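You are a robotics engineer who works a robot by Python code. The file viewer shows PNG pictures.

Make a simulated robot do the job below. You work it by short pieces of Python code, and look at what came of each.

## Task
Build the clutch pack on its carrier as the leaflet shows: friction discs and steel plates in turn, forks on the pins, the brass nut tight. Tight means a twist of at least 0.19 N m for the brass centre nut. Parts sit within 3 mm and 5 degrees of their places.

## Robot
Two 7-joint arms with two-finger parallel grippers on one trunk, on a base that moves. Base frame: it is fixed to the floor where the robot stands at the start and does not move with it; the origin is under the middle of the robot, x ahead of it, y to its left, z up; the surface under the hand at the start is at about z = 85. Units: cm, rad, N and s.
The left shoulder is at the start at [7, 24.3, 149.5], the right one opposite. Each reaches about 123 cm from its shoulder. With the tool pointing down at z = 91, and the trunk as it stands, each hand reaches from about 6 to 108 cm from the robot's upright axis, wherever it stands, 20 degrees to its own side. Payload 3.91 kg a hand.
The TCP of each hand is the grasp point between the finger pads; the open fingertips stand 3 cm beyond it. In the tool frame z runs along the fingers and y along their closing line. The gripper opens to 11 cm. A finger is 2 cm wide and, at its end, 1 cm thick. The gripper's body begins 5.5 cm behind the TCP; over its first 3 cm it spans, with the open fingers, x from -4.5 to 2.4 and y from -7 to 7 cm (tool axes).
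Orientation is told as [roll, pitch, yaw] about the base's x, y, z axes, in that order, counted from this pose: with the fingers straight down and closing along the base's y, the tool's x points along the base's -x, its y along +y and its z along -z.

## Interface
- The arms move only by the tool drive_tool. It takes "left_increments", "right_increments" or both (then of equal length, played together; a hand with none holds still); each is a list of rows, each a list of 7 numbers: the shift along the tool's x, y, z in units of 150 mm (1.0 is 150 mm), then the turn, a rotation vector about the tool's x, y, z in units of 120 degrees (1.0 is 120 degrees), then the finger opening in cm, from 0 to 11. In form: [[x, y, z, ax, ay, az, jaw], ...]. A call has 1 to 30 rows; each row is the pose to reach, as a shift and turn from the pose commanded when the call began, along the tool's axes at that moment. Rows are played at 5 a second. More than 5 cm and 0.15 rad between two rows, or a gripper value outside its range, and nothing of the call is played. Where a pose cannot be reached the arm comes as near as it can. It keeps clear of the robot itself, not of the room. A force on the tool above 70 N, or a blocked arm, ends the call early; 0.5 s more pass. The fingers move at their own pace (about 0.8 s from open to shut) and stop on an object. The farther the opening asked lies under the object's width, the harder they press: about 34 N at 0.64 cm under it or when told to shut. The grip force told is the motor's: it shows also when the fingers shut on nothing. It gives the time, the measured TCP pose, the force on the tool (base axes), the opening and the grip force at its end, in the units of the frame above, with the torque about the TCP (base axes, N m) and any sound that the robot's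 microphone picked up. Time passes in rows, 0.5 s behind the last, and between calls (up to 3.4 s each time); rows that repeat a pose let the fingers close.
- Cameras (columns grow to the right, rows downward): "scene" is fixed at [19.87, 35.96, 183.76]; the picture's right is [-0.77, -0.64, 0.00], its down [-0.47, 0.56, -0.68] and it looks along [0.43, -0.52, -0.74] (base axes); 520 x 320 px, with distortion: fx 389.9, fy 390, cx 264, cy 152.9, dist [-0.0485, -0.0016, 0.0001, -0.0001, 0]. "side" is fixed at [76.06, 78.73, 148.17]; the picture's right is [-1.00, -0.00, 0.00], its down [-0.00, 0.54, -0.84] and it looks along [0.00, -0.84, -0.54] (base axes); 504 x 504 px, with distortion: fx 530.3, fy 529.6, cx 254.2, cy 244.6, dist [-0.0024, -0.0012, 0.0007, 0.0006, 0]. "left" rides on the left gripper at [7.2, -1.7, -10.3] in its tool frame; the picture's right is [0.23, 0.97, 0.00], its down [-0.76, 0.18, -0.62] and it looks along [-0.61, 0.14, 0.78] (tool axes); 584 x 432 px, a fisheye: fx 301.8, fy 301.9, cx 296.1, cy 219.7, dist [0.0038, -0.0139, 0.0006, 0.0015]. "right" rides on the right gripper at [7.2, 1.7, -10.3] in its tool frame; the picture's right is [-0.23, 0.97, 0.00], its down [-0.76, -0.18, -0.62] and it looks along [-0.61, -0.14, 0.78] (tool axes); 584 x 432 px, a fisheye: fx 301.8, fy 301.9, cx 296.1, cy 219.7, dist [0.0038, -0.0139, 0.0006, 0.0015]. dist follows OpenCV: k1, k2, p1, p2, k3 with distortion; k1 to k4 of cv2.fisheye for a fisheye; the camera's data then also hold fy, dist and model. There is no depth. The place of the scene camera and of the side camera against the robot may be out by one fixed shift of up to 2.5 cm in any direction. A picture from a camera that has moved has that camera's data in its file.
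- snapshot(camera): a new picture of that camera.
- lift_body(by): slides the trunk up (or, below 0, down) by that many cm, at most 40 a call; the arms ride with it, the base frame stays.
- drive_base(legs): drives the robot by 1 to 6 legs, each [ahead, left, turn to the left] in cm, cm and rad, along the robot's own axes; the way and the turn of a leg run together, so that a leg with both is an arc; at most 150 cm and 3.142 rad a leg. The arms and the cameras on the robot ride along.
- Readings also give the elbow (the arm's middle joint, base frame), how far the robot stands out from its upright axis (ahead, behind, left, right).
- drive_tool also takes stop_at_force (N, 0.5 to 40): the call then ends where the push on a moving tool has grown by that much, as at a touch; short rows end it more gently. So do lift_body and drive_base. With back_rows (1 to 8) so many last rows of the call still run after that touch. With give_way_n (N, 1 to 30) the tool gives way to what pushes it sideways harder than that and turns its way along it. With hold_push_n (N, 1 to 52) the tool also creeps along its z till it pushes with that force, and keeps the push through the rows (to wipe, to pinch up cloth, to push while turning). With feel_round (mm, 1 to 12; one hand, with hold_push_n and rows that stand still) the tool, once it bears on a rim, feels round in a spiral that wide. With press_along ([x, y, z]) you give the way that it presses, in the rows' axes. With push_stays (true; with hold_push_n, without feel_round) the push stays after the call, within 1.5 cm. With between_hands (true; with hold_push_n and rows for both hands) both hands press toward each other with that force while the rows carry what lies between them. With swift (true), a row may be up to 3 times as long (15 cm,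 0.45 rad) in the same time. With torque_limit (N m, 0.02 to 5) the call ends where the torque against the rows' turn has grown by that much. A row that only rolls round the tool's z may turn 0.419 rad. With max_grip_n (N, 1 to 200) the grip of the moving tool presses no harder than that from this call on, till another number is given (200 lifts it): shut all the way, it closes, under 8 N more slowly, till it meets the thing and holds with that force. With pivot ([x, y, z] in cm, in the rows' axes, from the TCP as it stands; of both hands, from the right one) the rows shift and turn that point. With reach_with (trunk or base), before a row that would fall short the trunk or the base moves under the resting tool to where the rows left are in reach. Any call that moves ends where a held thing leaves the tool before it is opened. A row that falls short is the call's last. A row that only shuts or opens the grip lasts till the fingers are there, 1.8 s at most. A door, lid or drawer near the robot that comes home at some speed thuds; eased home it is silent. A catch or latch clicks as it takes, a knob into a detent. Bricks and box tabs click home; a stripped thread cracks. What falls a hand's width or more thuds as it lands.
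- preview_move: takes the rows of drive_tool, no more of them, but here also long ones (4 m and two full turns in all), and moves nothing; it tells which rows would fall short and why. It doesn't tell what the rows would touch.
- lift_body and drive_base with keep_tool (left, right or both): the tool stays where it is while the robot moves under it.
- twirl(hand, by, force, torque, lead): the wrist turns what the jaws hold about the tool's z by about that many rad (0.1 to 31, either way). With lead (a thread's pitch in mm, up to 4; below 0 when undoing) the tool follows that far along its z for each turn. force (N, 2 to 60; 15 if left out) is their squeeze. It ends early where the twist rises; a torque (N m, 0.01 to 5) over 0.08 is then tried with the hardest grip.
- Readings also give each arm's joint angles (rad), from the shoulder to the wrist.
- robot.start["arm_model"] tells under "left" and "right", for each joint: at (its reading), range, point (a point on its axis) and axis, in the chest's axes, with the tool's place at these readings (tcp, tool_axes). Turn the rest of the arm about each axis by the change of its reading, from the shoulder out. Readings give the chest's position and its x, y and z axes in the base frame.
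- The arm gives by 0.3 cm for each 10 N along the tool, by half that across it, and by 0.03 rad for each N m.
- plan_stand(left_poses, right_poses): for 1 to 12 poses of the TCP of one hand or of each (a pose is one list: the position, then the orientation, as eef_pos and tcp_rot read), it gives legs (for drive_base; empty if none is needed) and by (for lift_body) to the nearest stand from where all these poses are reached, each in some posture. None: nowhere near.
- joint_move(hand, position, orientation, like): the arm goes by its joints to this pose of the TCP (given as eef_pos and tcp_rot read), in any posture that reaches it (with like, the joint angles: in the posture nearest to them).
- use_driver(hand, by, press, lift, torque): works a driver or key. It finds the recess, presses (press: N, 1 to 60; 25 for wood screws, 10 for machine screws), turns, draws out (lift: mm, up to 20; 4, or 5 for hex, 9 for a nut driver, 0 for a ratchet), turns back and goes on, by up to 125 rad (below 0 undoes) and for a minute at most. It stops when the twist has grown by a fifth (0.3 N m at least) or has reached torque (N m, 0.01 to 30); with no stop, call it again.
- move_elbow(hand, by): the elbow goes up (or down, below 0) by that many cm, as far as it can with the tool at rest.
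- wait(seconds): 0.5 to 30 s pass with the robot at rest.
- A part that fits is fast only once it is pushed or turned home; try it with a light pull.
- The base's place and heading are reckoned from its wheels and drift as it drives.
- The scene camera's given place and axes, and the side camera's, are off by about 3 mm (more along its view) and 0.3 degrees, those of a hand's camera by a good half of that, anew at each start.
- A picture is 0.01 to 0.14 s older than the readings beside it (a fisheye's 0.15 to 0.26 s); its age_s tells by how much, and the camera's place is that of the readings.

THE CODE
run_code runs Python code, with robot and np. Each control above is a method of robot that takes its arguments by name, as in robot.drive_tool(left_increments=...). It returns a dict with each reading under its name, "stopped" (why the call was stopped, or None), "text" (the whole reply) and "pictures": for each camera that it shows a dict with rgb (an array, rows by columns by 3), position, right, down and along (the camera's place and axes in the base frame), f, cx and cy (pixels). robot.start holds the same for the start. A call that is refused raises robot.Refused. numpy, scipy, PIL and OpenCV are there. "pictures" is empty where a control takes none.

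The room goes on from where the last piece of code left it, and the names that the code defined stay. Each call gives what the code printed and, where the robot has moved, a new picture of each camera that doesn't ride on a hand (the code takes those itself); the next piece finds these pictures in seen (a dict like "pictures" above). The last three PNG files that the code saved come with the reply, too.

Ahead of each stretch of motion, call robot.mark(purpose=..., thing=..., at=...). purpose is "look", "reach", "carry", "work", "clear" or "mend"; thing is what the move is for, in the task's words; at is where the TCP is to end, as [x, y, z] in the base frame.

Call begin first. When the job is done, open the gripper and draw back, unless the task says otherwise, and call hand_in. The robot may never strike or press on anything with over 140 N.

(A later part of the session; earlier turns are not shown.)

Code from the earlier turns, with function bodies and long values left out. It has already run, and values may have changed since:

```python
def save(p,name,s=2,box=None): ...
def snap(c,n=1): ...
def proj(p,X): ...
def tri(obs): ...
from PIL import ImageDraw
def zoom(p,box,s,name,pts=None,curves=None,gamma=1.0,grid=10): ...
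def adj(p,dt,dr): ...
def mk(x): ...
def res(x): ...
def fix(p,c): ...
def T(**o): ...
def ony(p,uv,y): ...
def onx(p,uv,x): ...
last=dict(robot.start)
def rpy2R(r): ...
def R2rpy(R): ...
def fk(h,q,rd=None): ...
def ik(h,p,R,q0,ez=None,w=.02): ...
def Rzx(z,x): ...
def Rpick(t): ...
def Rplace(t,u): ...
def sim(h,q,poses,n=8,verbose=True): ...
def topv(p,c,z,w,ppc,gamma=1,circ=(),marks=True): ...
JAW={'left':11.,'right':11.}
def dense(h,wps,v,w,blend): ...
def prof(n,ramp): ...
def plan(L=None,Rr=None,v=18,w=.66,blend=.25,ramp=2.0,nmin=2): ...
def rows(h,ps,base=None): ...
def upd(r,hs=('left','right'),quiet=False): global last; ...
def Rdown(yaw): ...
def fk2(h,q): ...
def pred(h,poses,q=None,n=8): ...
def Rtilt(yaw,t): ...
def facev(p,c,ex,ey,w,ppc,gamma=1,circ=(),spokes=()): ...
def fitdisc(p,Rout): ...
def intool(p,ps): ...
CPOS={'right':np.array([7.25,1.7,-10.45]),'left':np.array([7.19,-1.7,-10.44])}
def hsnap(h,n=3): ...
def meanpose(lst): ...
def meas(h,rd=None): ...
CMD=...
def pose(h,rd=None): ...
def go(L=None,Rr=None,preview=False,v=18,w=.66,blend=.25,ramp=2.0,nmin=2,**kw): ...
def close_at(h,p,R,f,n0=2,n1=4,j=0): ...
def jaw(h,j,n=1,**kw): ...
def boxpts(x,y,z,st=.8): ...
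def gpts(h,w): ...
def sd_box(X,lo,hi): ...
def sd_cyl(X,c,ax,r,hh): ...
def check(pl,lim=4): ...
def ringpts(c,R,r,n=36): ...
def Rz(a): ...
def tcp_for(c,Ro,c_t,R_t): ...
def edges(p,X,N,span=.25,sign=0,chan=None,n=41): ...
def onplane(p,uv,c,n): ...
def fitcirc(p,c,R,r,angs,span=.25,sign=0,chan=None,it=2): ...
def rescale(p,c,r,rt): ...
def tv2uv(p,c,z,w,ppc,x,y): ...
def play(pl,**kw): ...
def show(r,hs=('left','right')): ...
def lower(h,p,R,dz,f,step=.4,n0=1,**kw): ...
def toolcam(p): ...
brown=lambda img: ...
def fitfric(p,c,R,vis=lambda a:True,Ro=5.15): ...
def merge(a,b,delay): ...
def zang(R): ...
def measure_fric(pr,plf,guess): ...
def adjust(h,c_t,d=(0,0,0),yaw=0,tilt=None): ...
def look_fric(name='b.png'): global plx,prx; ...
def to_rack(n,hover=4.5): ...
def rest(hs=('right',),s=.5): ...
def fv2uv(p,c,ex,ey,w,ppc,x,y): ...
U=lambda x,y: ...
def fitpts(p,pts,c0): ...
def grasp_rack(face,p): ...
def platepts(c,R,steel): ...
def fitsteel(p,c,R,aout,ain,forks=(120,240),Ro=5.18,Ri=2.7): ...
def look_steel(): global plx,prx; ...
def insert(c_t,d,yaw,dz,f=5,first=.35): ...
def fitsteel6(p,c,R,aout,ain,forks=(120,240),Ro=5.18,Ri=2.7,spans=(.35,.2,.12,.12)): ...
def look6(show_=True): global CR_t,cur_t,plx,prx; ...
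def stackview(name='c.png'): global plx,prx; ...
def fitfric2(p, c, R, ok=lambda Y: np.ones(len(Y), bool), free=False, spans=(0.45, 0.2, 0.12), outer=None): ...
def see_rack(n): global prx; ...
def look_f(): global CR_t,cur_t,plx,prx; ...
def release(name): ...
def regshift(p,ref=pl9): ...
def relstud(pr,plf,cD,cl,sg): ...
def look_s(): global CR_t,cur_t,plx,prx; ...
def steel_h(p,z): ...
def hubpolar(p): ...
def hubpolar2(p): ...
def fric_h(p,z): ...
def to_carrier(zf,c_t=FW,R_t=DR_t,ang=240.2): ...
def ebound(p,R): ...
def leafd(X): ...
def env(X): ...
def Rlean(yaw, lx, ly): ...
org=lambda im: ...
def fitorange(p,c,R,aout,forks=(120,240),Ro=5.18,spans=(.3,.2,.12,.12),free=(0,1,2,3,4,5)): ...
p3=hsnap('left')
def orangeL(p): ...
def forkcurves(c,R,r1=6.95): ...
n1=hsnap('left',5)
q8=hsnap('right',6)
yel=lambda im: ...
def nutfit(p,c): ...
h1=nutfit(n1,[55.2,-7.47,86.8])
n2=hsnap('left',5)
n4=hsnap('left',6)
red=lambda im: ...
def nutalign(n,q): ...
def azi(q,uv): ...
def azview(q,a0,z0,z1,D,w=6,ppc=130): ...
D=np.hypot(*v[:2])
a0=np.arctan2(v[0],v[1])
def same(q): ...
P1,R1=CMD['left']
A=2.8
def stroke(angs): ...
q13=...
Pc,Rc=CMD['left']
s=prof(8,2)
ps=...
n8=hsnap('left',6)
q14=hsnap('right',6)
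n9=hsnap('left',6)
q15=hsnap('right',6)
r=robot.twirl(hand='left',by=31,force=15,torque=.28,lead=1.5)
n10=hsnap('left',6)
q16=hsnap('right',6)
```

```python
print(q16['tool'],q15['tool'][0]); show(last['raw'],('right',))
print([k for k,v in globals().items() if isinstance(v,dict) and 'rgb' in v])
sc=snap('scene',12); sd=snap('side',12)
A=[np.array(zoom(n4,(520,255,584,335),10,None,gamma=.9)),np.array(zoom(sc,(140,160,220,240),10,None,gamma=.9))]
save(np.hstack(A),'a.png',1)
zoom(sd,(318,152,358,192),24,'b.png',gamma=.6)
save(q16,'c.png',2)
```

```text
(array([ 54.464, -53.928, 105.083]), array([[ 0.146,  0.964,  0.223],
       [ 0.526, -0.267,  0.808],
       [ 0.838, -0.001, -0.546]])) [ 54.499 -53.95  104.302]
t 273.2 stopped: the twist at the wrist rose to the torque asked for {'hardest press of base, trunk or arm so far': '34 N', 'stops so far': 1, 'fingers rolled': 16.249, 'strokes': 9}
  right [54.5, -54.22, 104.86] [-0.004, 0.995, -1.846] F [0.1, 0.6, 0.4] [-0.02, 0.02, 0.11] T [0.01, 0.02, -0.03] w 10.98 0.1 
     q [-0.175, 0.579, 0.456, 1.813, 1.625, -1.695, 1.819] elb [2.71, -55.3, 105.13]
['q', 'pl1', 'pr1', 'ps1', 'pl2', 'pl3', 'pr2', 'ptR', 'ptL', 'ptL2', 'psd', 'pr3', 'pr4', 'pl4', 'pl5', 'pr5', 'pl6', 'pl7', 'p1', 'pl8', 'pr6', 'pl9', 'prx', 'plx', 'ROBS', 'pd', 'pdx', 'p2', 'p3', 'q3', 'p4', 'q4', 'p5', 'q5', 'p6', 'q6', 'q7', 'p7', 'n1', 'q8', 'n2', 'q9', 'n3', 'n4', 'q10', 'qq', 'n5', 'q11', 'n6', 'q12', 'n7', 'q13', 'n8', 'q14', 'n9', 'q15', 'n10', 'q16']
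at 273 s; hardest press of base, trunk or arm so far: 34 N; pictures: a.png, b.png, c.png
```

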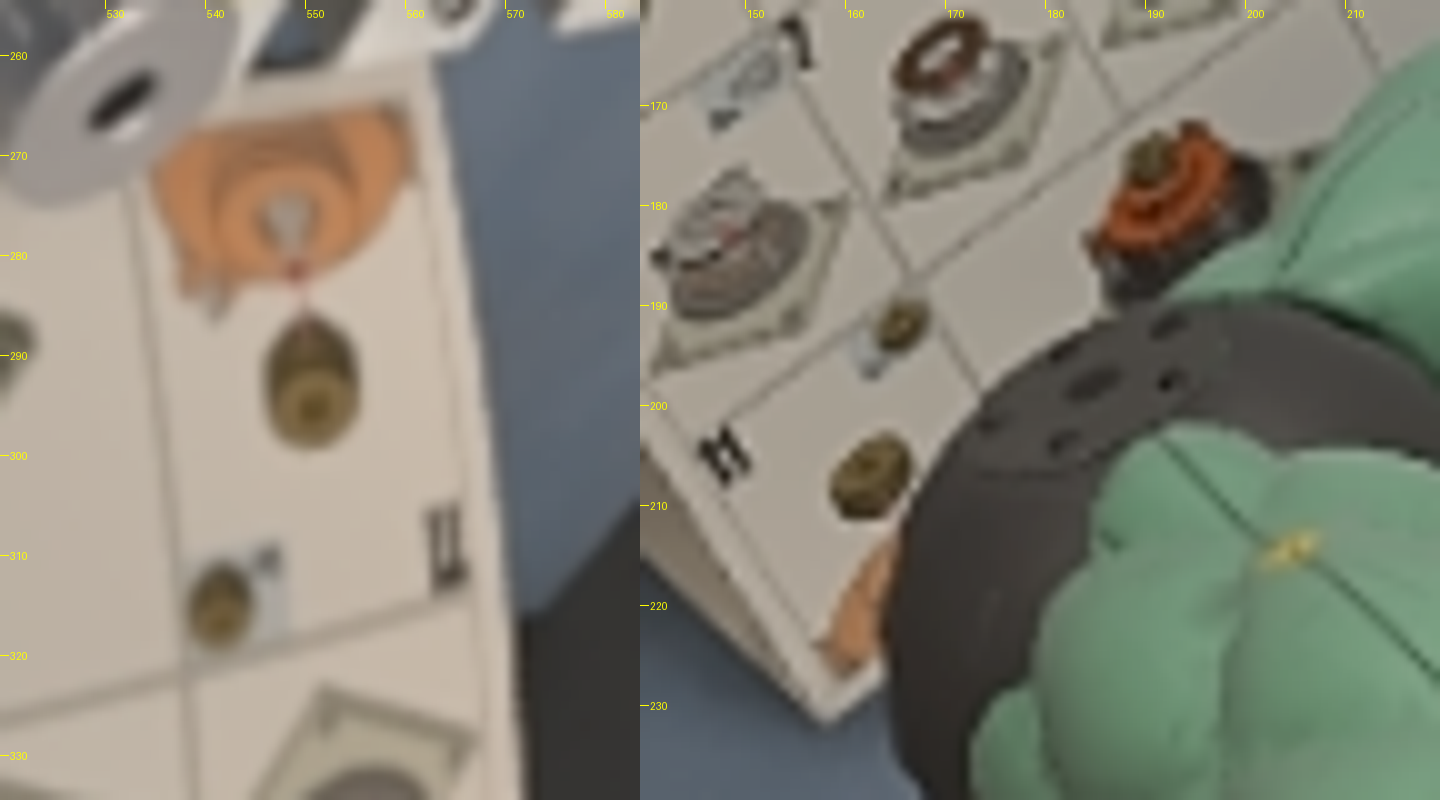

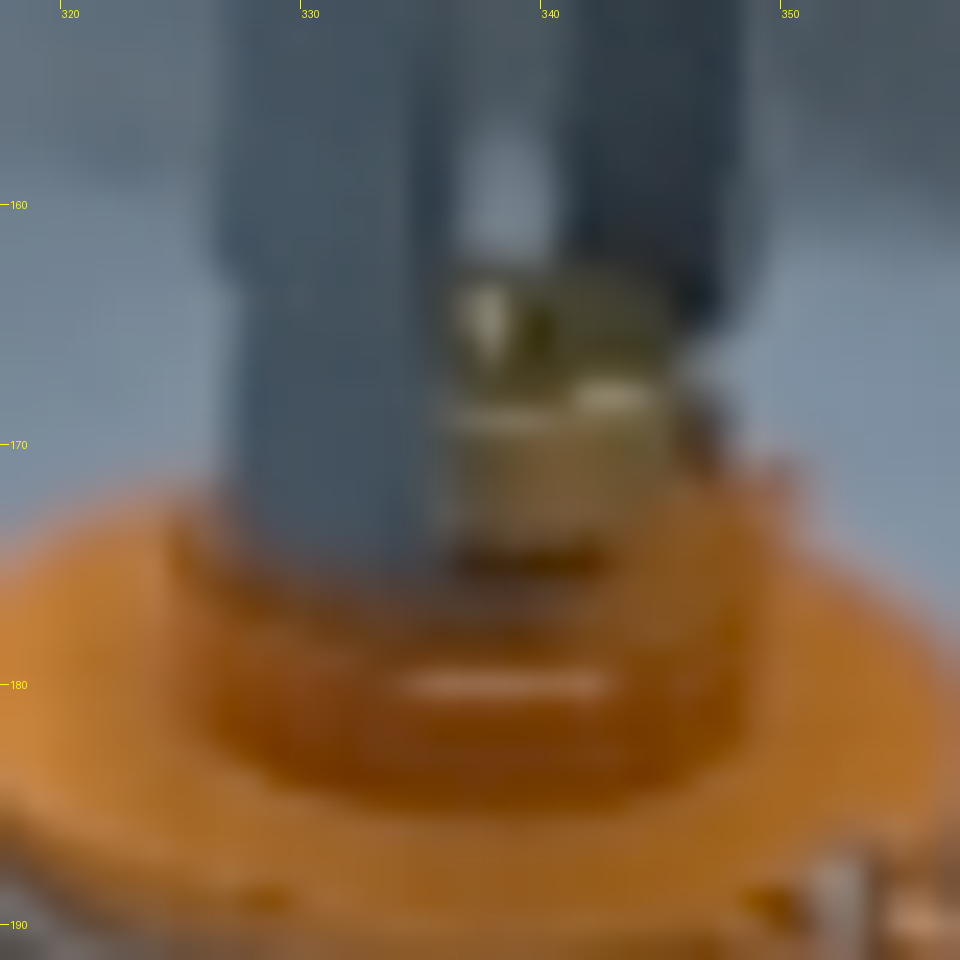

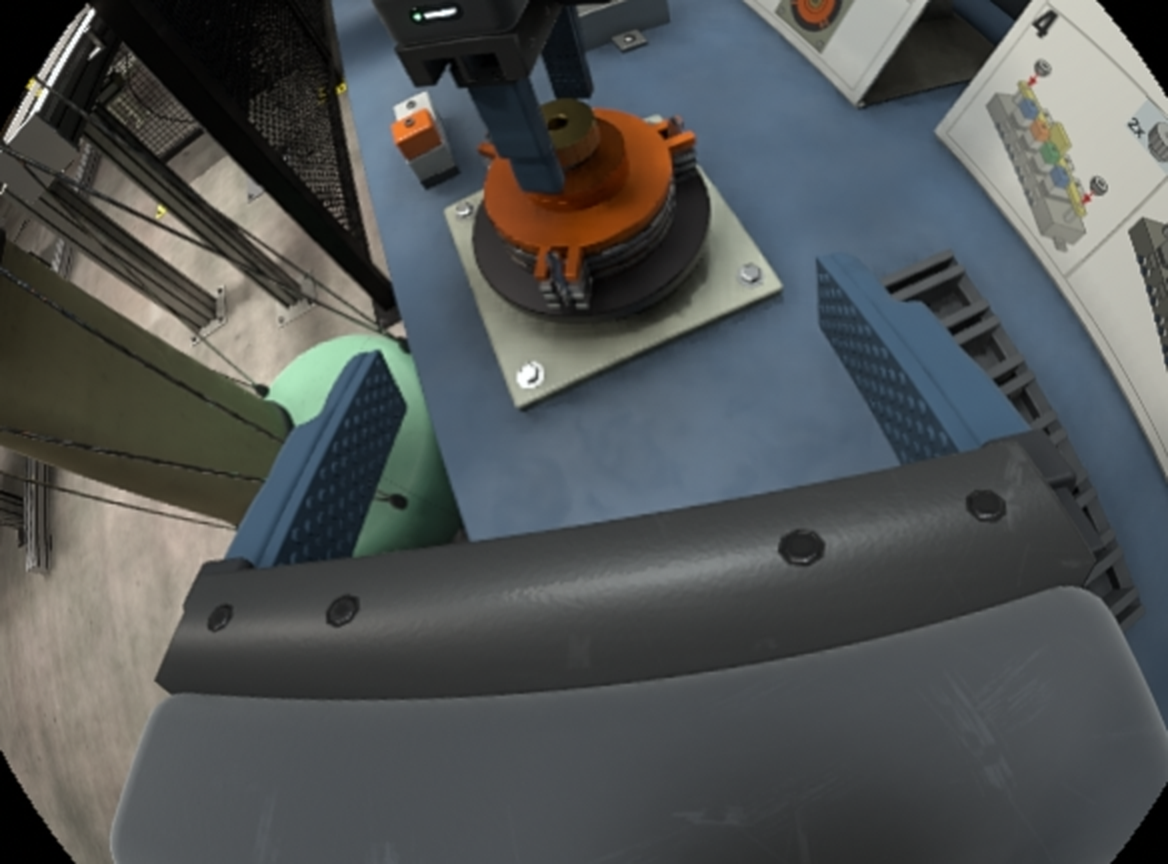

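```python
A=[np.array(zoom(n1,(120,45,190,130),10,None,gamma=.6)),np.array(zoom(n2,(90,45,160,130),10,None,gamma=.6))]
save(np.hstack(A),'a.png',1)
zoom(p3,(430,0,584,130),9,'b.png',gamma=.6)
L=[]
for k in ['pl1','pr1','pl2','pl3','pr2','ptR','ptL','ptL2','pr3','pr4','pl4','pl5','pr5','pl6','pl7','pl8','pr6','pl9','prx','ROBS','q8','p5','p6','p7']:
    p=globals()[k]; u=proj(p,np.array([55.2,-7.5,86.3])); v=np.array([55.2,-7.5,86.3])-p['position']
    el=np.degrees(np.arctan2(-v[2],np.hypot(*v[:2])))
    if 0<u[0]<584 and 0<u[1]<432 and v@np.array(p['along'])>0:
        print(k,u,round(el,1),round(np.linalg.norm(v),1)); x,y=int(u[0]),int(u[1])
        im=zoom(p,(x-22,y-22,x+22,y+22),8,None,gamma=.6,grid=0); ImageDraw.Draw(im).text((3,3),k); L.append(np.array(im))
while len(L)%4: L.append(L[0]*0)
save(np.vstack([np.hstack(L[i:i+4]) for i in range(0,len(L),4)]),'c.png',1)
```

```text
pl1 [163.393 128.644] 58.6 22.4
pl2 [118.689 182.681] 56.0 18.1
pl3 [121.695 178.663] 57.0 17.9
pl4 [118.471 177.687] 56.5 17.7
pl5 [524.592  58.852] 44.2 38.4
pl6 [545.69   59.169] 40.4 36.1
pl7 [576.085  58.907] 34.4 33.5
pl8 [576.351  61.759] 34.4 33.5
pr6 [158.688  85.77 ] 30.6 40.4
pl9 [293.782   3.851] 82.6 37.0
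prx [222.722  25.146] 30.0 59.2
ROBS [222.722  25.146] 30.0 59.2
q8 [222.264  23.971] 29.8 59.2
p5 [582.23  109.463] 36.7 34.9
at 273 s; hardest press of base, trunk or arm so far: 34 N; pictures: a.png, b.png, c.png
```

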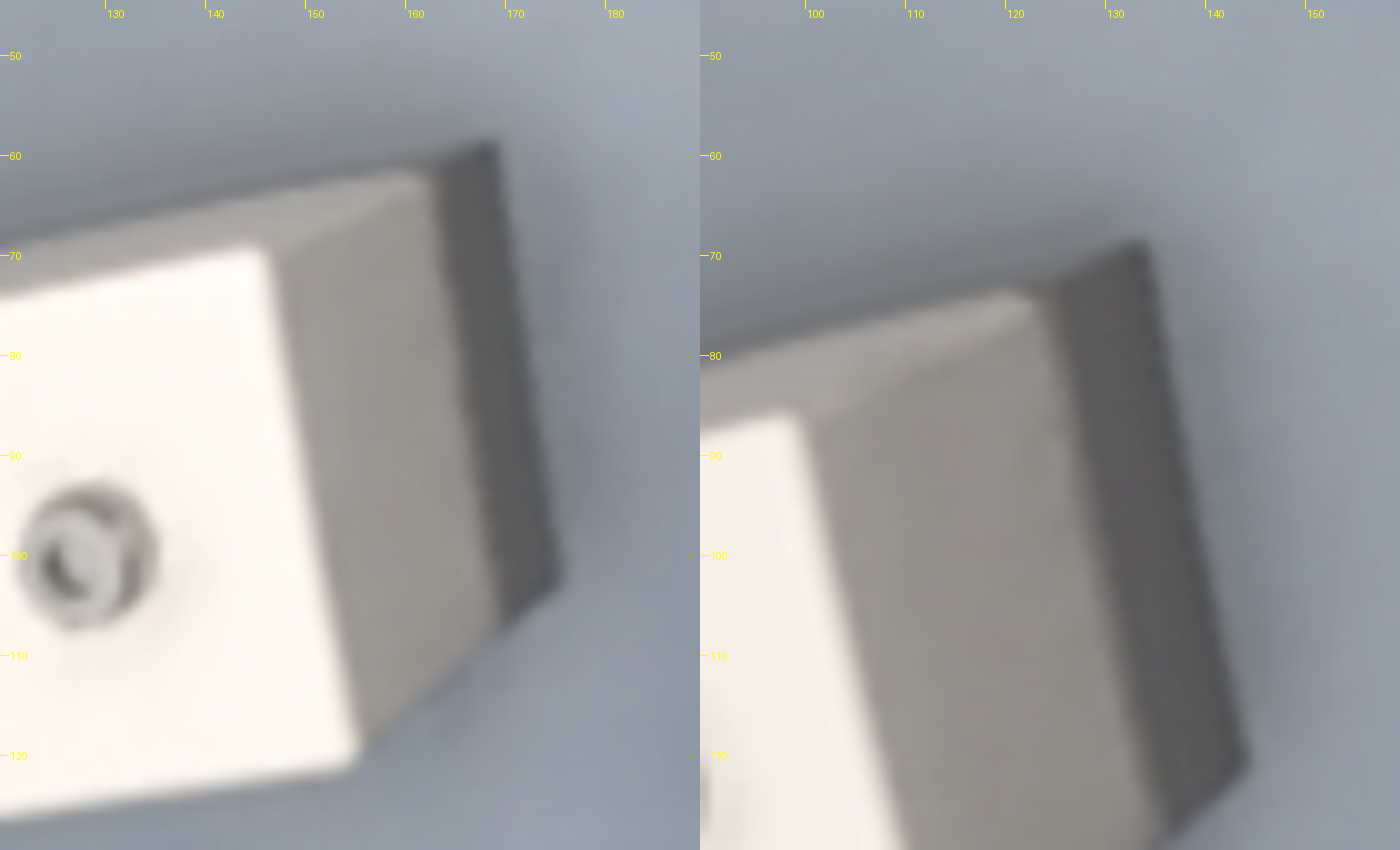

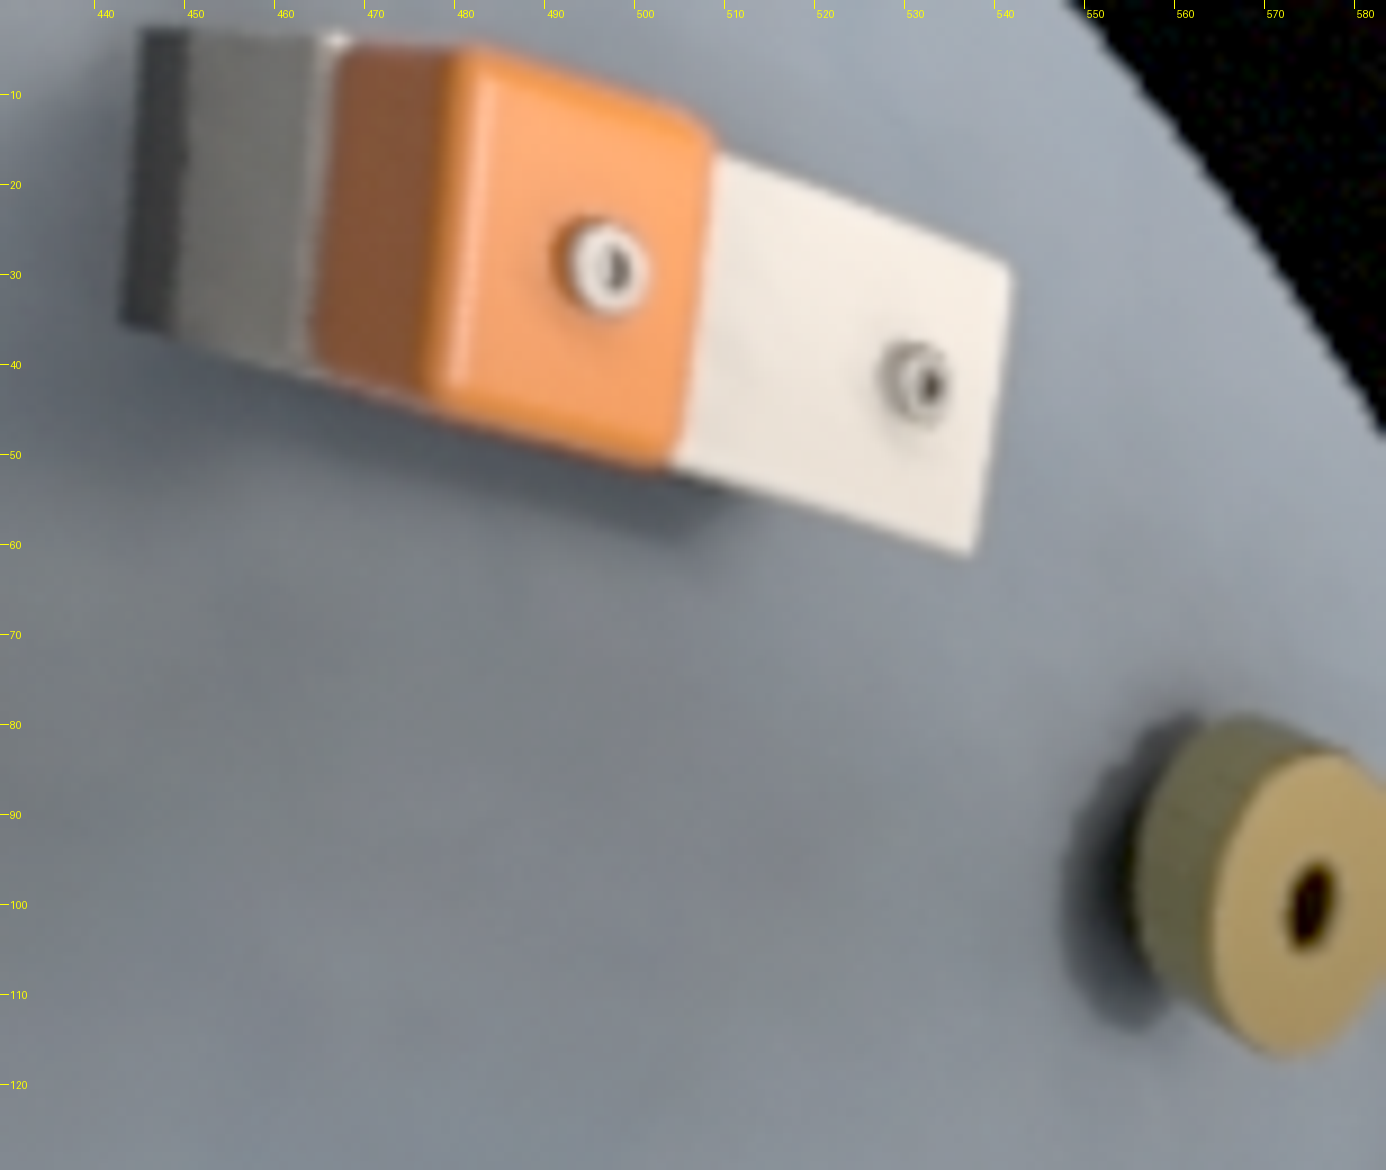

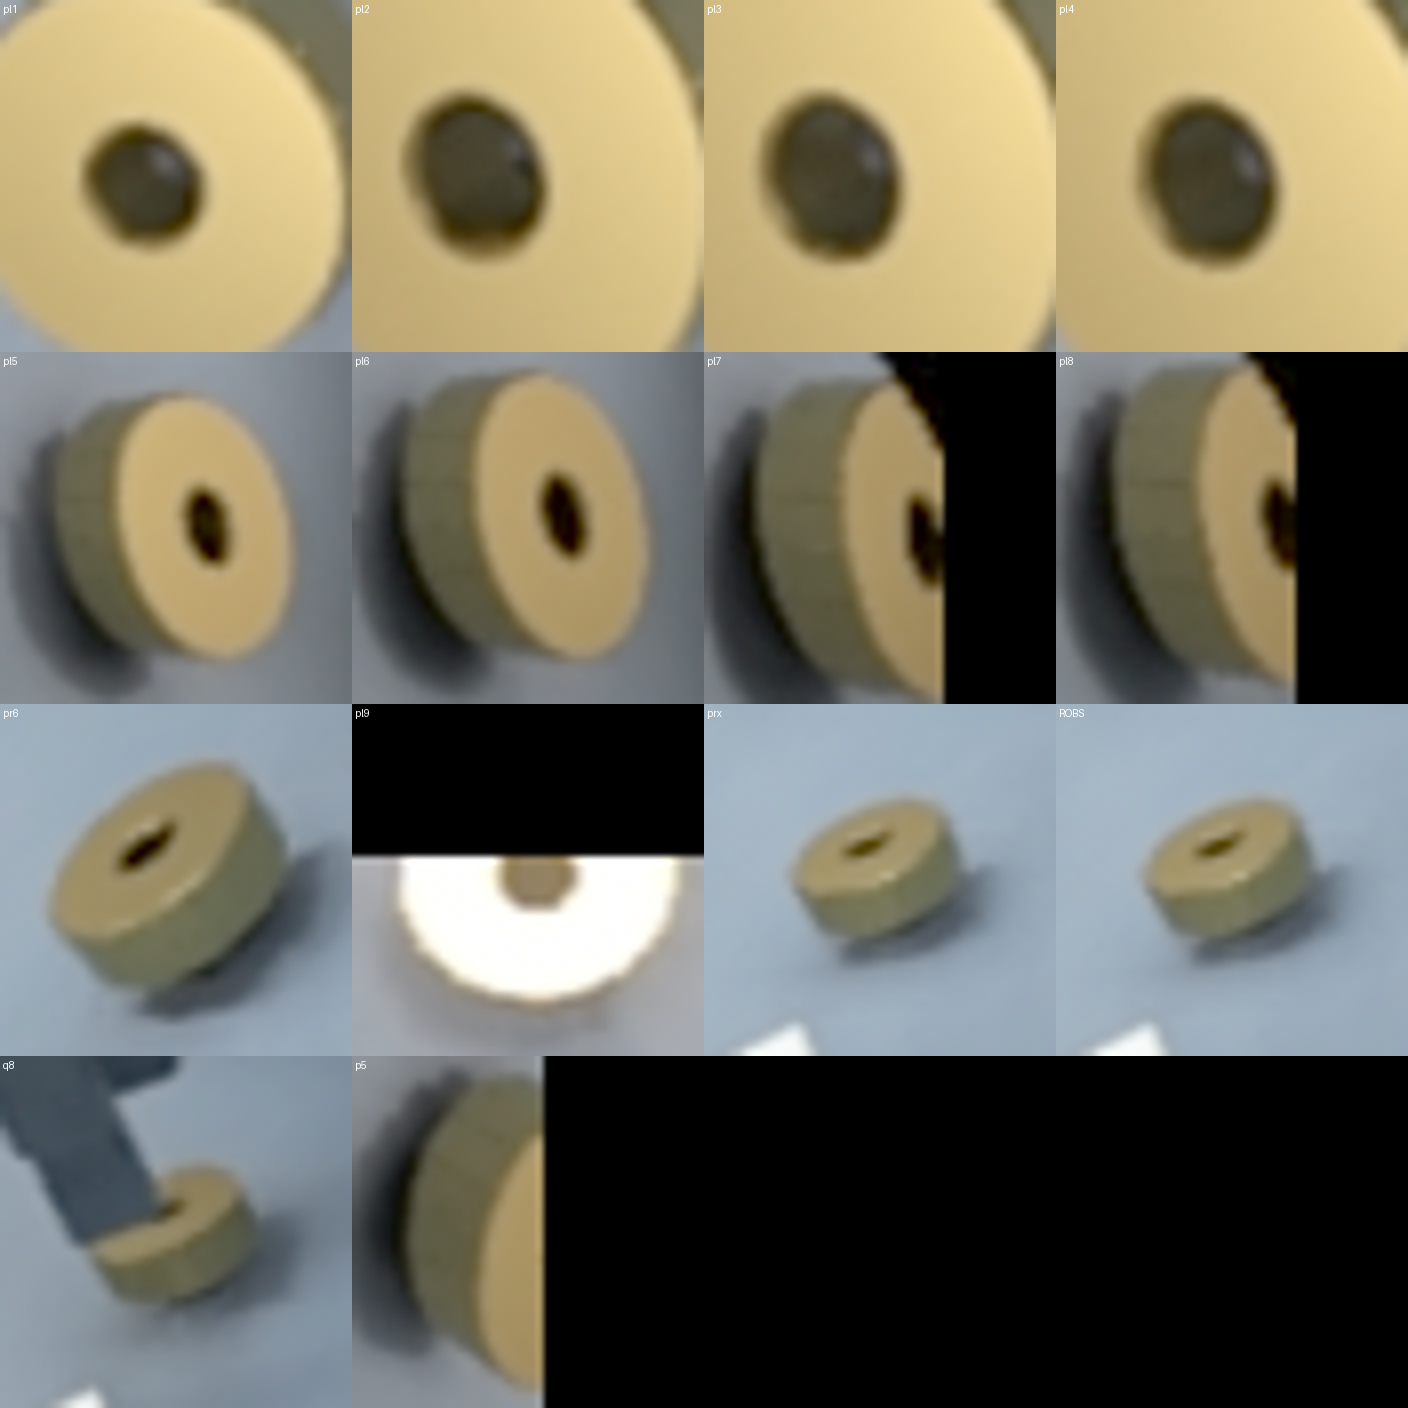

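```python
hn=proj(n1,h1[0]); print('nut top',tri([(n1,hn),(p3,(575.2,100.3))]))
for ut,up,ub in [((155.3,121.3),(537.8,61.4),(176,102.5)),((146,68.7),(542.2,29),(169.3,58.3))]:
    T=tri([(n1,ut),(p3,up)]); print(T); T=T[0] if isinstance(T,tuple) else T
    for z in (84.5,84.8,85.1): print('   ',z,onplane(n1,np.array([ub],float),np.array([0,0,z]),np.array([0,0,1.]))[0]-T)
q16=hsnap('right',10)
o=np.array(q16['position']); v=np.array([58.3,-35.55,0])-o; D2=np.hypot(*v[:2]); a2=np.arctan2(v[0],v[1])
save(np.hstack([azview(q8,a0,88.5,99,D,7,100),azview(q16,a2,88.5,99,D2,7,100)]),'b.png',1)
```

```text
nut top (array([55.238, -7.484, 86.7  ]), [array([-0. , -0.2]), array([0. , 0.1])])
(array([ 52.344, -15.462,  87.991]), [array([0. , 0.1]), array([-0. , -0.1])])
    84.5 [-0.003 -0.06  -3.491]
    84.8 [-0.077  0.071 -3.191]
    85.1 [-0.151  0.202 -2.891]
(array([ 49.365, -15.325,  87.961]), [array([0.1, 0.3]), array([-0. , -0.2])])
    84.5 [ 0.    -0.082 -3.461]
    84.8 [-0.025  0.047 -3.161]
    85.1 [-0.05   0.177 -2.861]
at 273 s; hardest press of base, trunk or arm so far: 34 N; pictures: b.png
```

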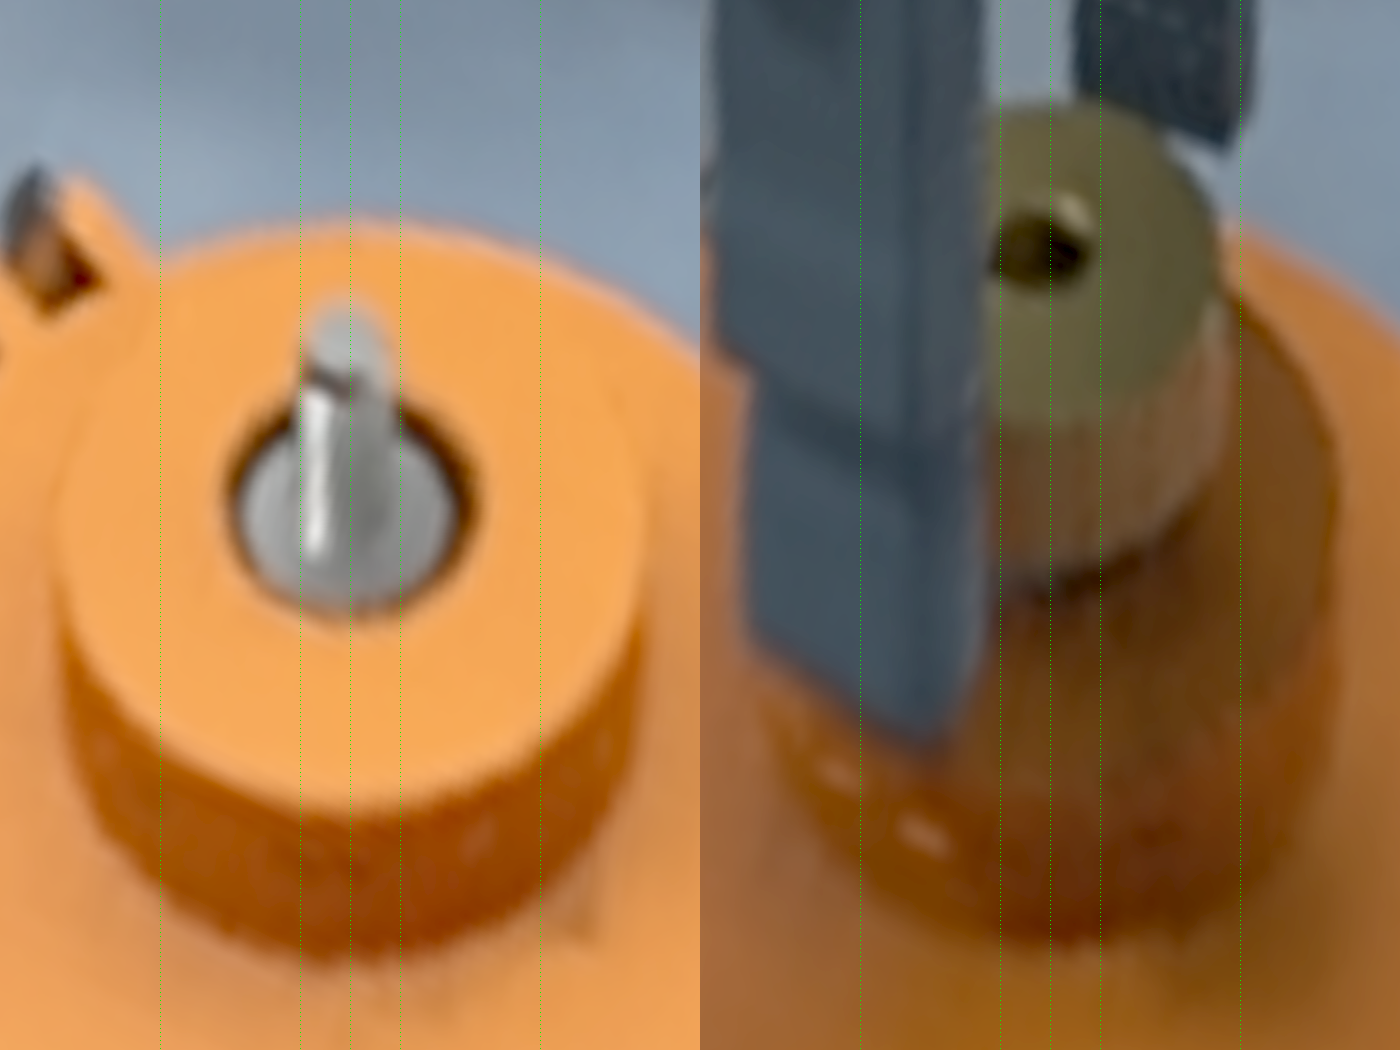

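```python
CMD['right']=meas('right')
for P,Rr2 in [([54.5,-52,95.5],Rplace(14,255)),([54.5,-51,94.5],Rplace(12,255))]:
    P=np.array(P,float); cam=P+Rr2@CPOS['right']; v=np.array([58.3,-35.55,94.3])-cam
    pp=dict(q16); M=Rr2@q16['tool'][1].T
    for k in ('right','down','along'): pp[k]=M@np.array(q16[k])
    pp['position']=cam
    print(cam,np.degrees(np.arctan2(-v[2],np.hypot(*v[:2]))),np.linalg.norm(v),proj(pp,np.array([[58.3,-35.55,94.3],[58.3,-35.55,96.5]])))
    pl=go(Rr=[(P,Rr2,11)],preview=True,v=12); check(pl,6)
```

```text
[ 53.972 -60.54  105.063] 22.994652605953274 27.551157348045457 [[282.054  69.176]
 [275.667  47.245]]
7 every row is in reach
{('LR',): (9.72, 2, 'body', 'fing')}
right elbow y range -55.0 -48.4 end [  3.256 -48.43  100.943] qmin [-0.174  0.43   0.447  1.587  1.634 -1.718  1.603] qmax [-0.142  0.571  0.455  1.802  1.78  -1.693  1.816]
[ 53.887 -59.857 103.764] 20.961549809456752 26.4555579709135 [[283.937  68.45 ]
 [277.361  45.275]]
7 every row is in reach
{('LR',): (9.53, 2, 'body', 'fing')}
right elbow y range -55.0 -47.4 end [  3.321 -47.381 100.436] qmin [-0.174  0.409  0.442  1.572  1.635 -1.718  1.585] qmax [-0.139  0.57   0.455  1.802  1.792 -1.691  1.815]
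at 273 s; hardest press of base, trunk or arm so far: 34 N; pictures: scene, side
```

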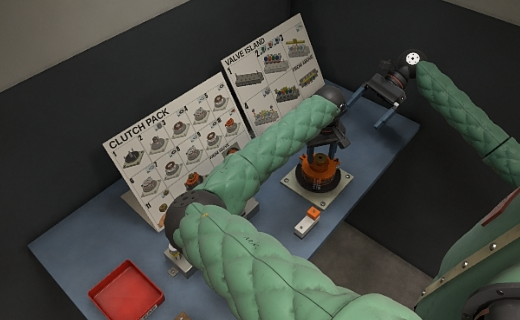

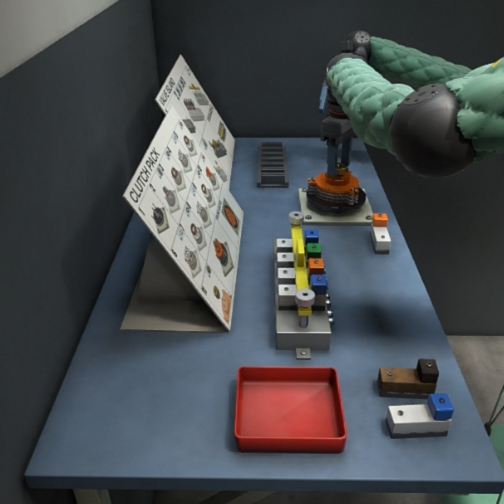

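```python
P=np.array([58.0,-50.5,93.8]); Rr2=Rplace(7,268)
pl=go(Rr=[(P,Rr2,11)],preview=True,v=12); check(pl,7)
robot.mark(purpose='look',thing='brass nut',at=P.tolist())
r=play(pl); r=rest(('right',))
q17=hsnap('right',10); save(q17,'a.png',2)
o=np.array(q17['position']); v=np.array([58.3,-35.55,0])-o; D3=np.hypot(*v[:2]); a3=np.arctan2(v[0],v[1]); print(o,D3)
save(azview(q17,a3,90,98.5,D3,8,130),'b.png',1)
u=proj(q17,np.array([58.3,-35.55,92])).astype(int); zoom(q17,(u[0]-100,max(0,u[1]-75),u[0]+100,u[1]+75),7,'c.png',gamma=.6)
```

```text
8 every row is in reach
{('LR',): (8.86, 7, 'fing', 'fing'), ('right', 'fing', 'rack'): (6.04, 7), ('right', 'fing', 'pins'): (6.51, 7), ('right', 'body', 'table'): (5.09, 7), ('right', 'body', 'rack'): (6.34, 7), ('right', 'arm', 'table'): (5.52, 7), ('right', 'fing', 'carrier'): (6.78, 7)}
right elbow y range -55.1 -49.3 end [ 10.484 -49.343 101.426] qmin [-0.169  0.457  0.324  1.387  1.638 -1.901  1.505] qmax [ 0.004  0.574  0.45   1.797  1.862 -1.701  1.813]
t 275.3 stopped:  {'hardest press of base, trunk or arm so far': '34 N', 'stops so far': 1}
  right [58.0, -50.25, 93.93] [0.002, 1.456, -1.607] F [0.1, -0.3, 0.4]  T [0.02, -0.01, 0.02] w 10.98 0.1 
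     q [-0.035, 0.588, 0.168, 1.389, 2.016, -1.759, 1.443] elb [9.04, -54.67, 104.65]
t 275.8 stopped:  {'hardest press of base, trunk or arm so far': '34 N', 'stops so far': 1}
  right [58.01, -50.13, 94.0] [-0.002, 1.452, -1.609] F [0.4, 0.3, -0.1] [-0.02, -0.61, -0.18] T [0.03, -0.02, 0.0] w 10.98 0.0 
     q [-0.035, 0.59, 0.168, 1.388, 2.016, -1.759, 1.443] elb [9.04, -54.67, 104.65]
[ 59.03  -59.383 101.966] 23.84397619961685
at 276 s; hardest press of base, trunk or arm so far: 34 N; pictures: scene, side, a.png, b.png, c.png
```

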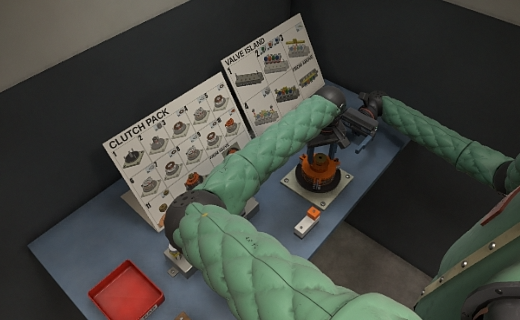

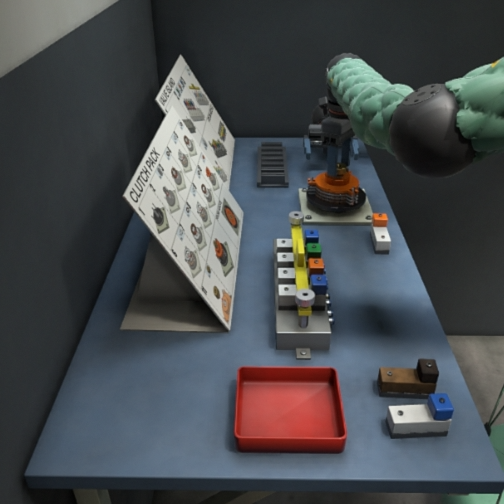

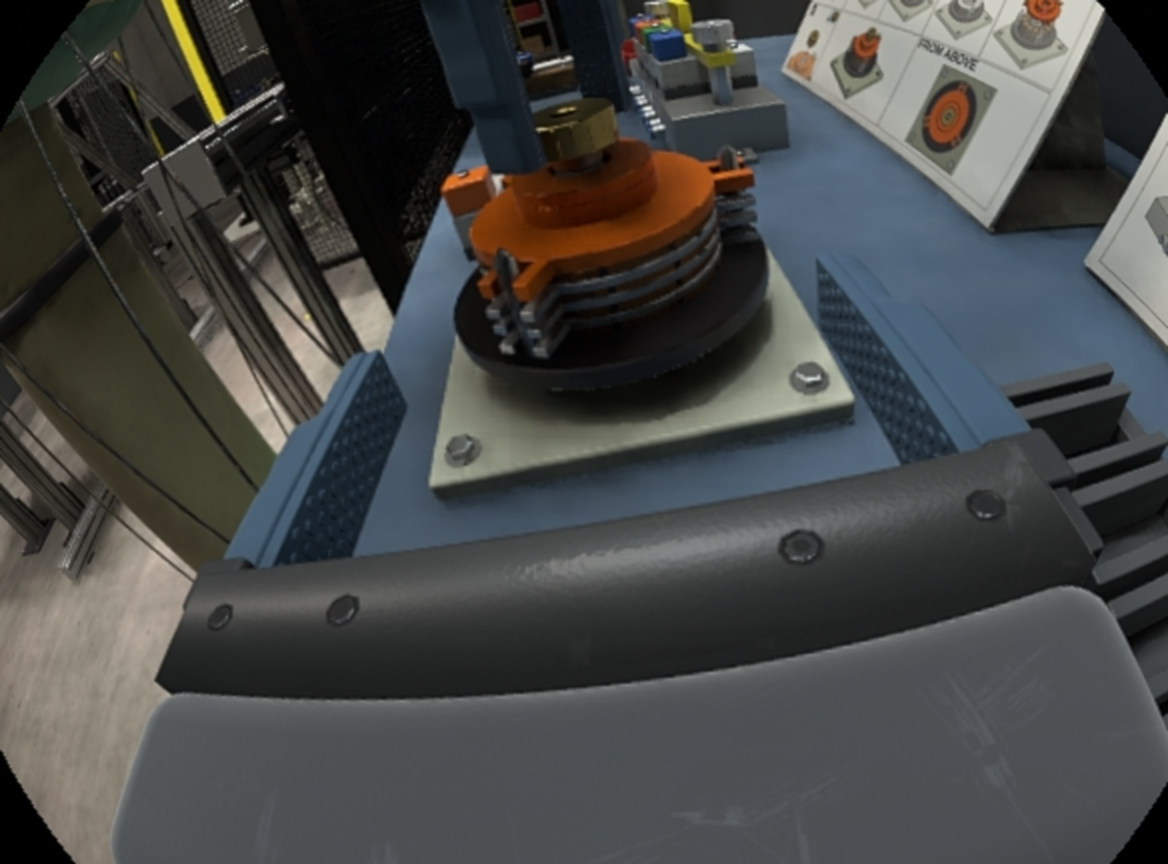

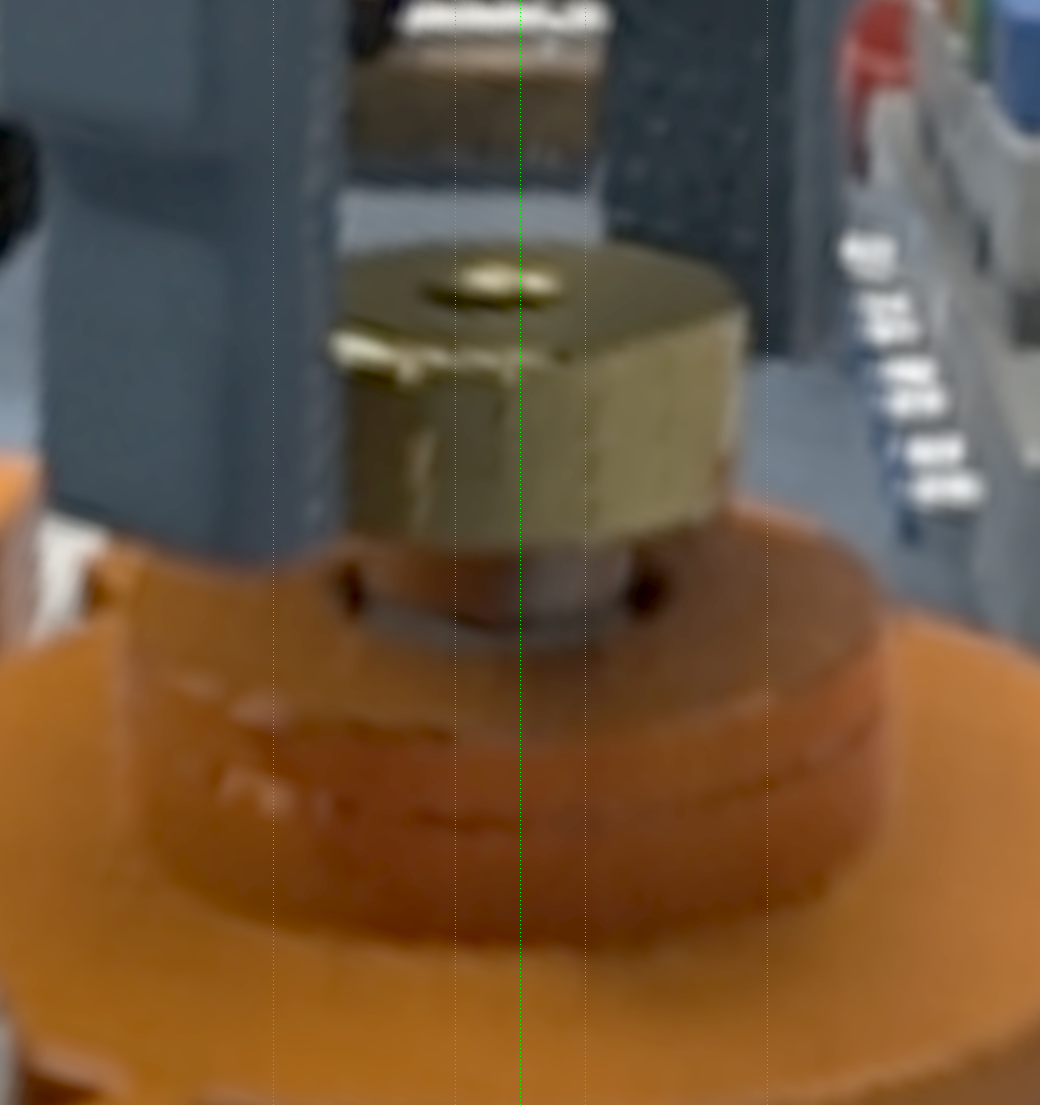

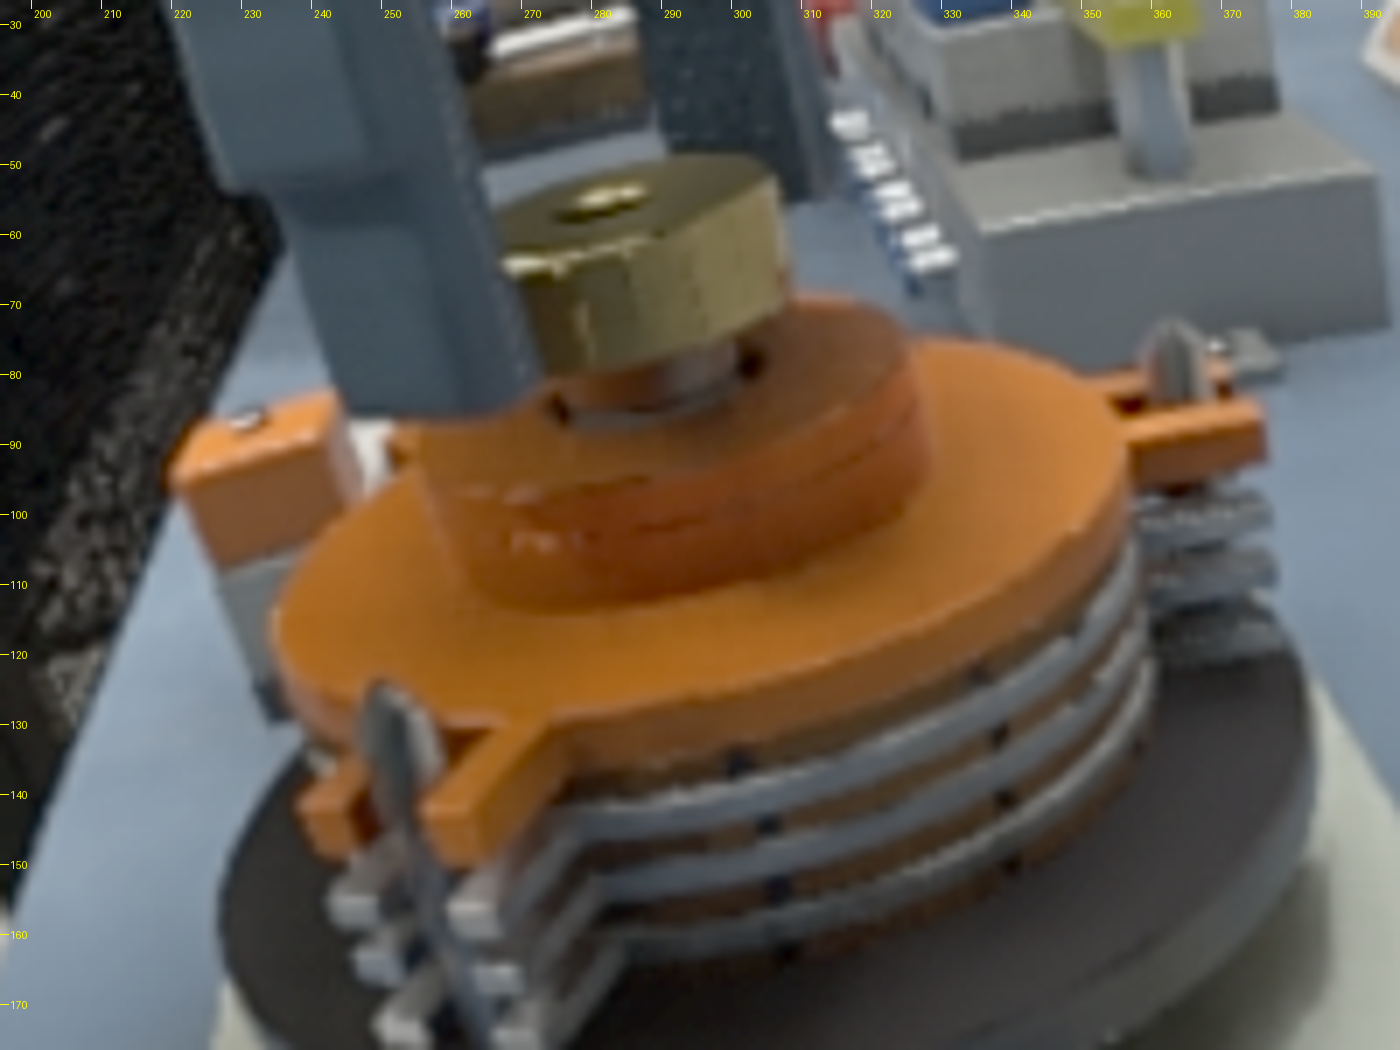

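```python
CMD['left']=meas('left'); JAW['left']=last['left_width']
Pl,Rl=CMD['left']; Pr,Rr3=CMD['right']
EL=Pl+[-1,6,13]
pl=plan(L=[(Pl+[0,0,6],Rl,7),(EL,Rl,8)],Rr=[(Pr+[-1,-7,7],Rplace(16,266),11)],v=12,ramp=3); check(pl,5)
print(robot.preview_move(**{h+'_increments':rows(h,ps) for h,ps in pl.items()})['text'])
robot.mark(purpose='clear',thing='brass nut',at=EL.tolist())
r=play(pl)
q18=hsnap('right',10); n11=hsnap('left',8)
u=proj(q18,np.array([58.3,-35.55,92])).astype(int); zoom(q18,(u[0]-80,max(0,u[1]-60),u[0]+80,u[1]+60),8,'a.png',gamma=.6)
save(topv(n11,[58.2,-35.7],92.4,20,50,.7,(5.1,)),'b.png',1)
s0=robot.start['pictures']; sc=snap('scene',4); sd=snap('side',4)
save(np.vstack([np.hstack([s0['scene']['rgb'],sc['rgb']]),np.pad(np.hstack([s0['side']['rgb'],sd['rgb']]),((0,0),(0,32),(0,0)))]),'c.png',1.6)
```

```text
{('left', 'fing', 'carrier'): (1.79, 0), ('left', 'fing', 'pins'): (2.83, 0), ('LR',): (9.0, 0, 'fing', 'fing'), ('right', 'arm', 'wall'): (2.78, 9)}
left elbow y range 14.2 20.6 end [ 56.816  20.629 128.582] qmin [ 1.068 -0.113 -1.629  1.408  1.09  -1.647  0.946] qmax [ 1.17   0.007 -1.531  1.672  1.188 -1.501  1.037]
right elbow y range -60.7 -55.4 end [  7.271 -60.709 108.994] qmin [-0.081  0.597  0.167  1.379  2.    -1.766  1.446] qmax [-0.033  0.717  0.251  1.471  2.017 -1.751  1.529]
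every row is in reach
t 278.7 stopped:  {'hardest press of base, trunk or arm so far': '34 N', 'stops so far': 1}
  left [57.08, -29.68, 111.1] [-0.001, 0.009, -0.597] F [-0.5, -0.2, 0.6]  T [0.0, 0.01, 0.03] w 7.82 0.0 
     q [1.166, 0.009, -1.531, 1.682, 1.171, -1.646, 1.052] elb [56.6, 20.75, 128.4]
  right [56.91, -57.25, 100.95] [0.008, 1.291, -1.63] F [0.9, 1.3, 0.2]  T [-0.01, -0.02, 0.0] w 10.98 0.1 
     q [-0.089, 0.716, 0.251, 1.487, 1.998, -1.742, 1.524] elb [6.95, -60.25, 109.2]
at 279 s; hardest press of base, trunk or arm so far: 34 N; pictures: scene, side, a.png, b.png, c.png
```

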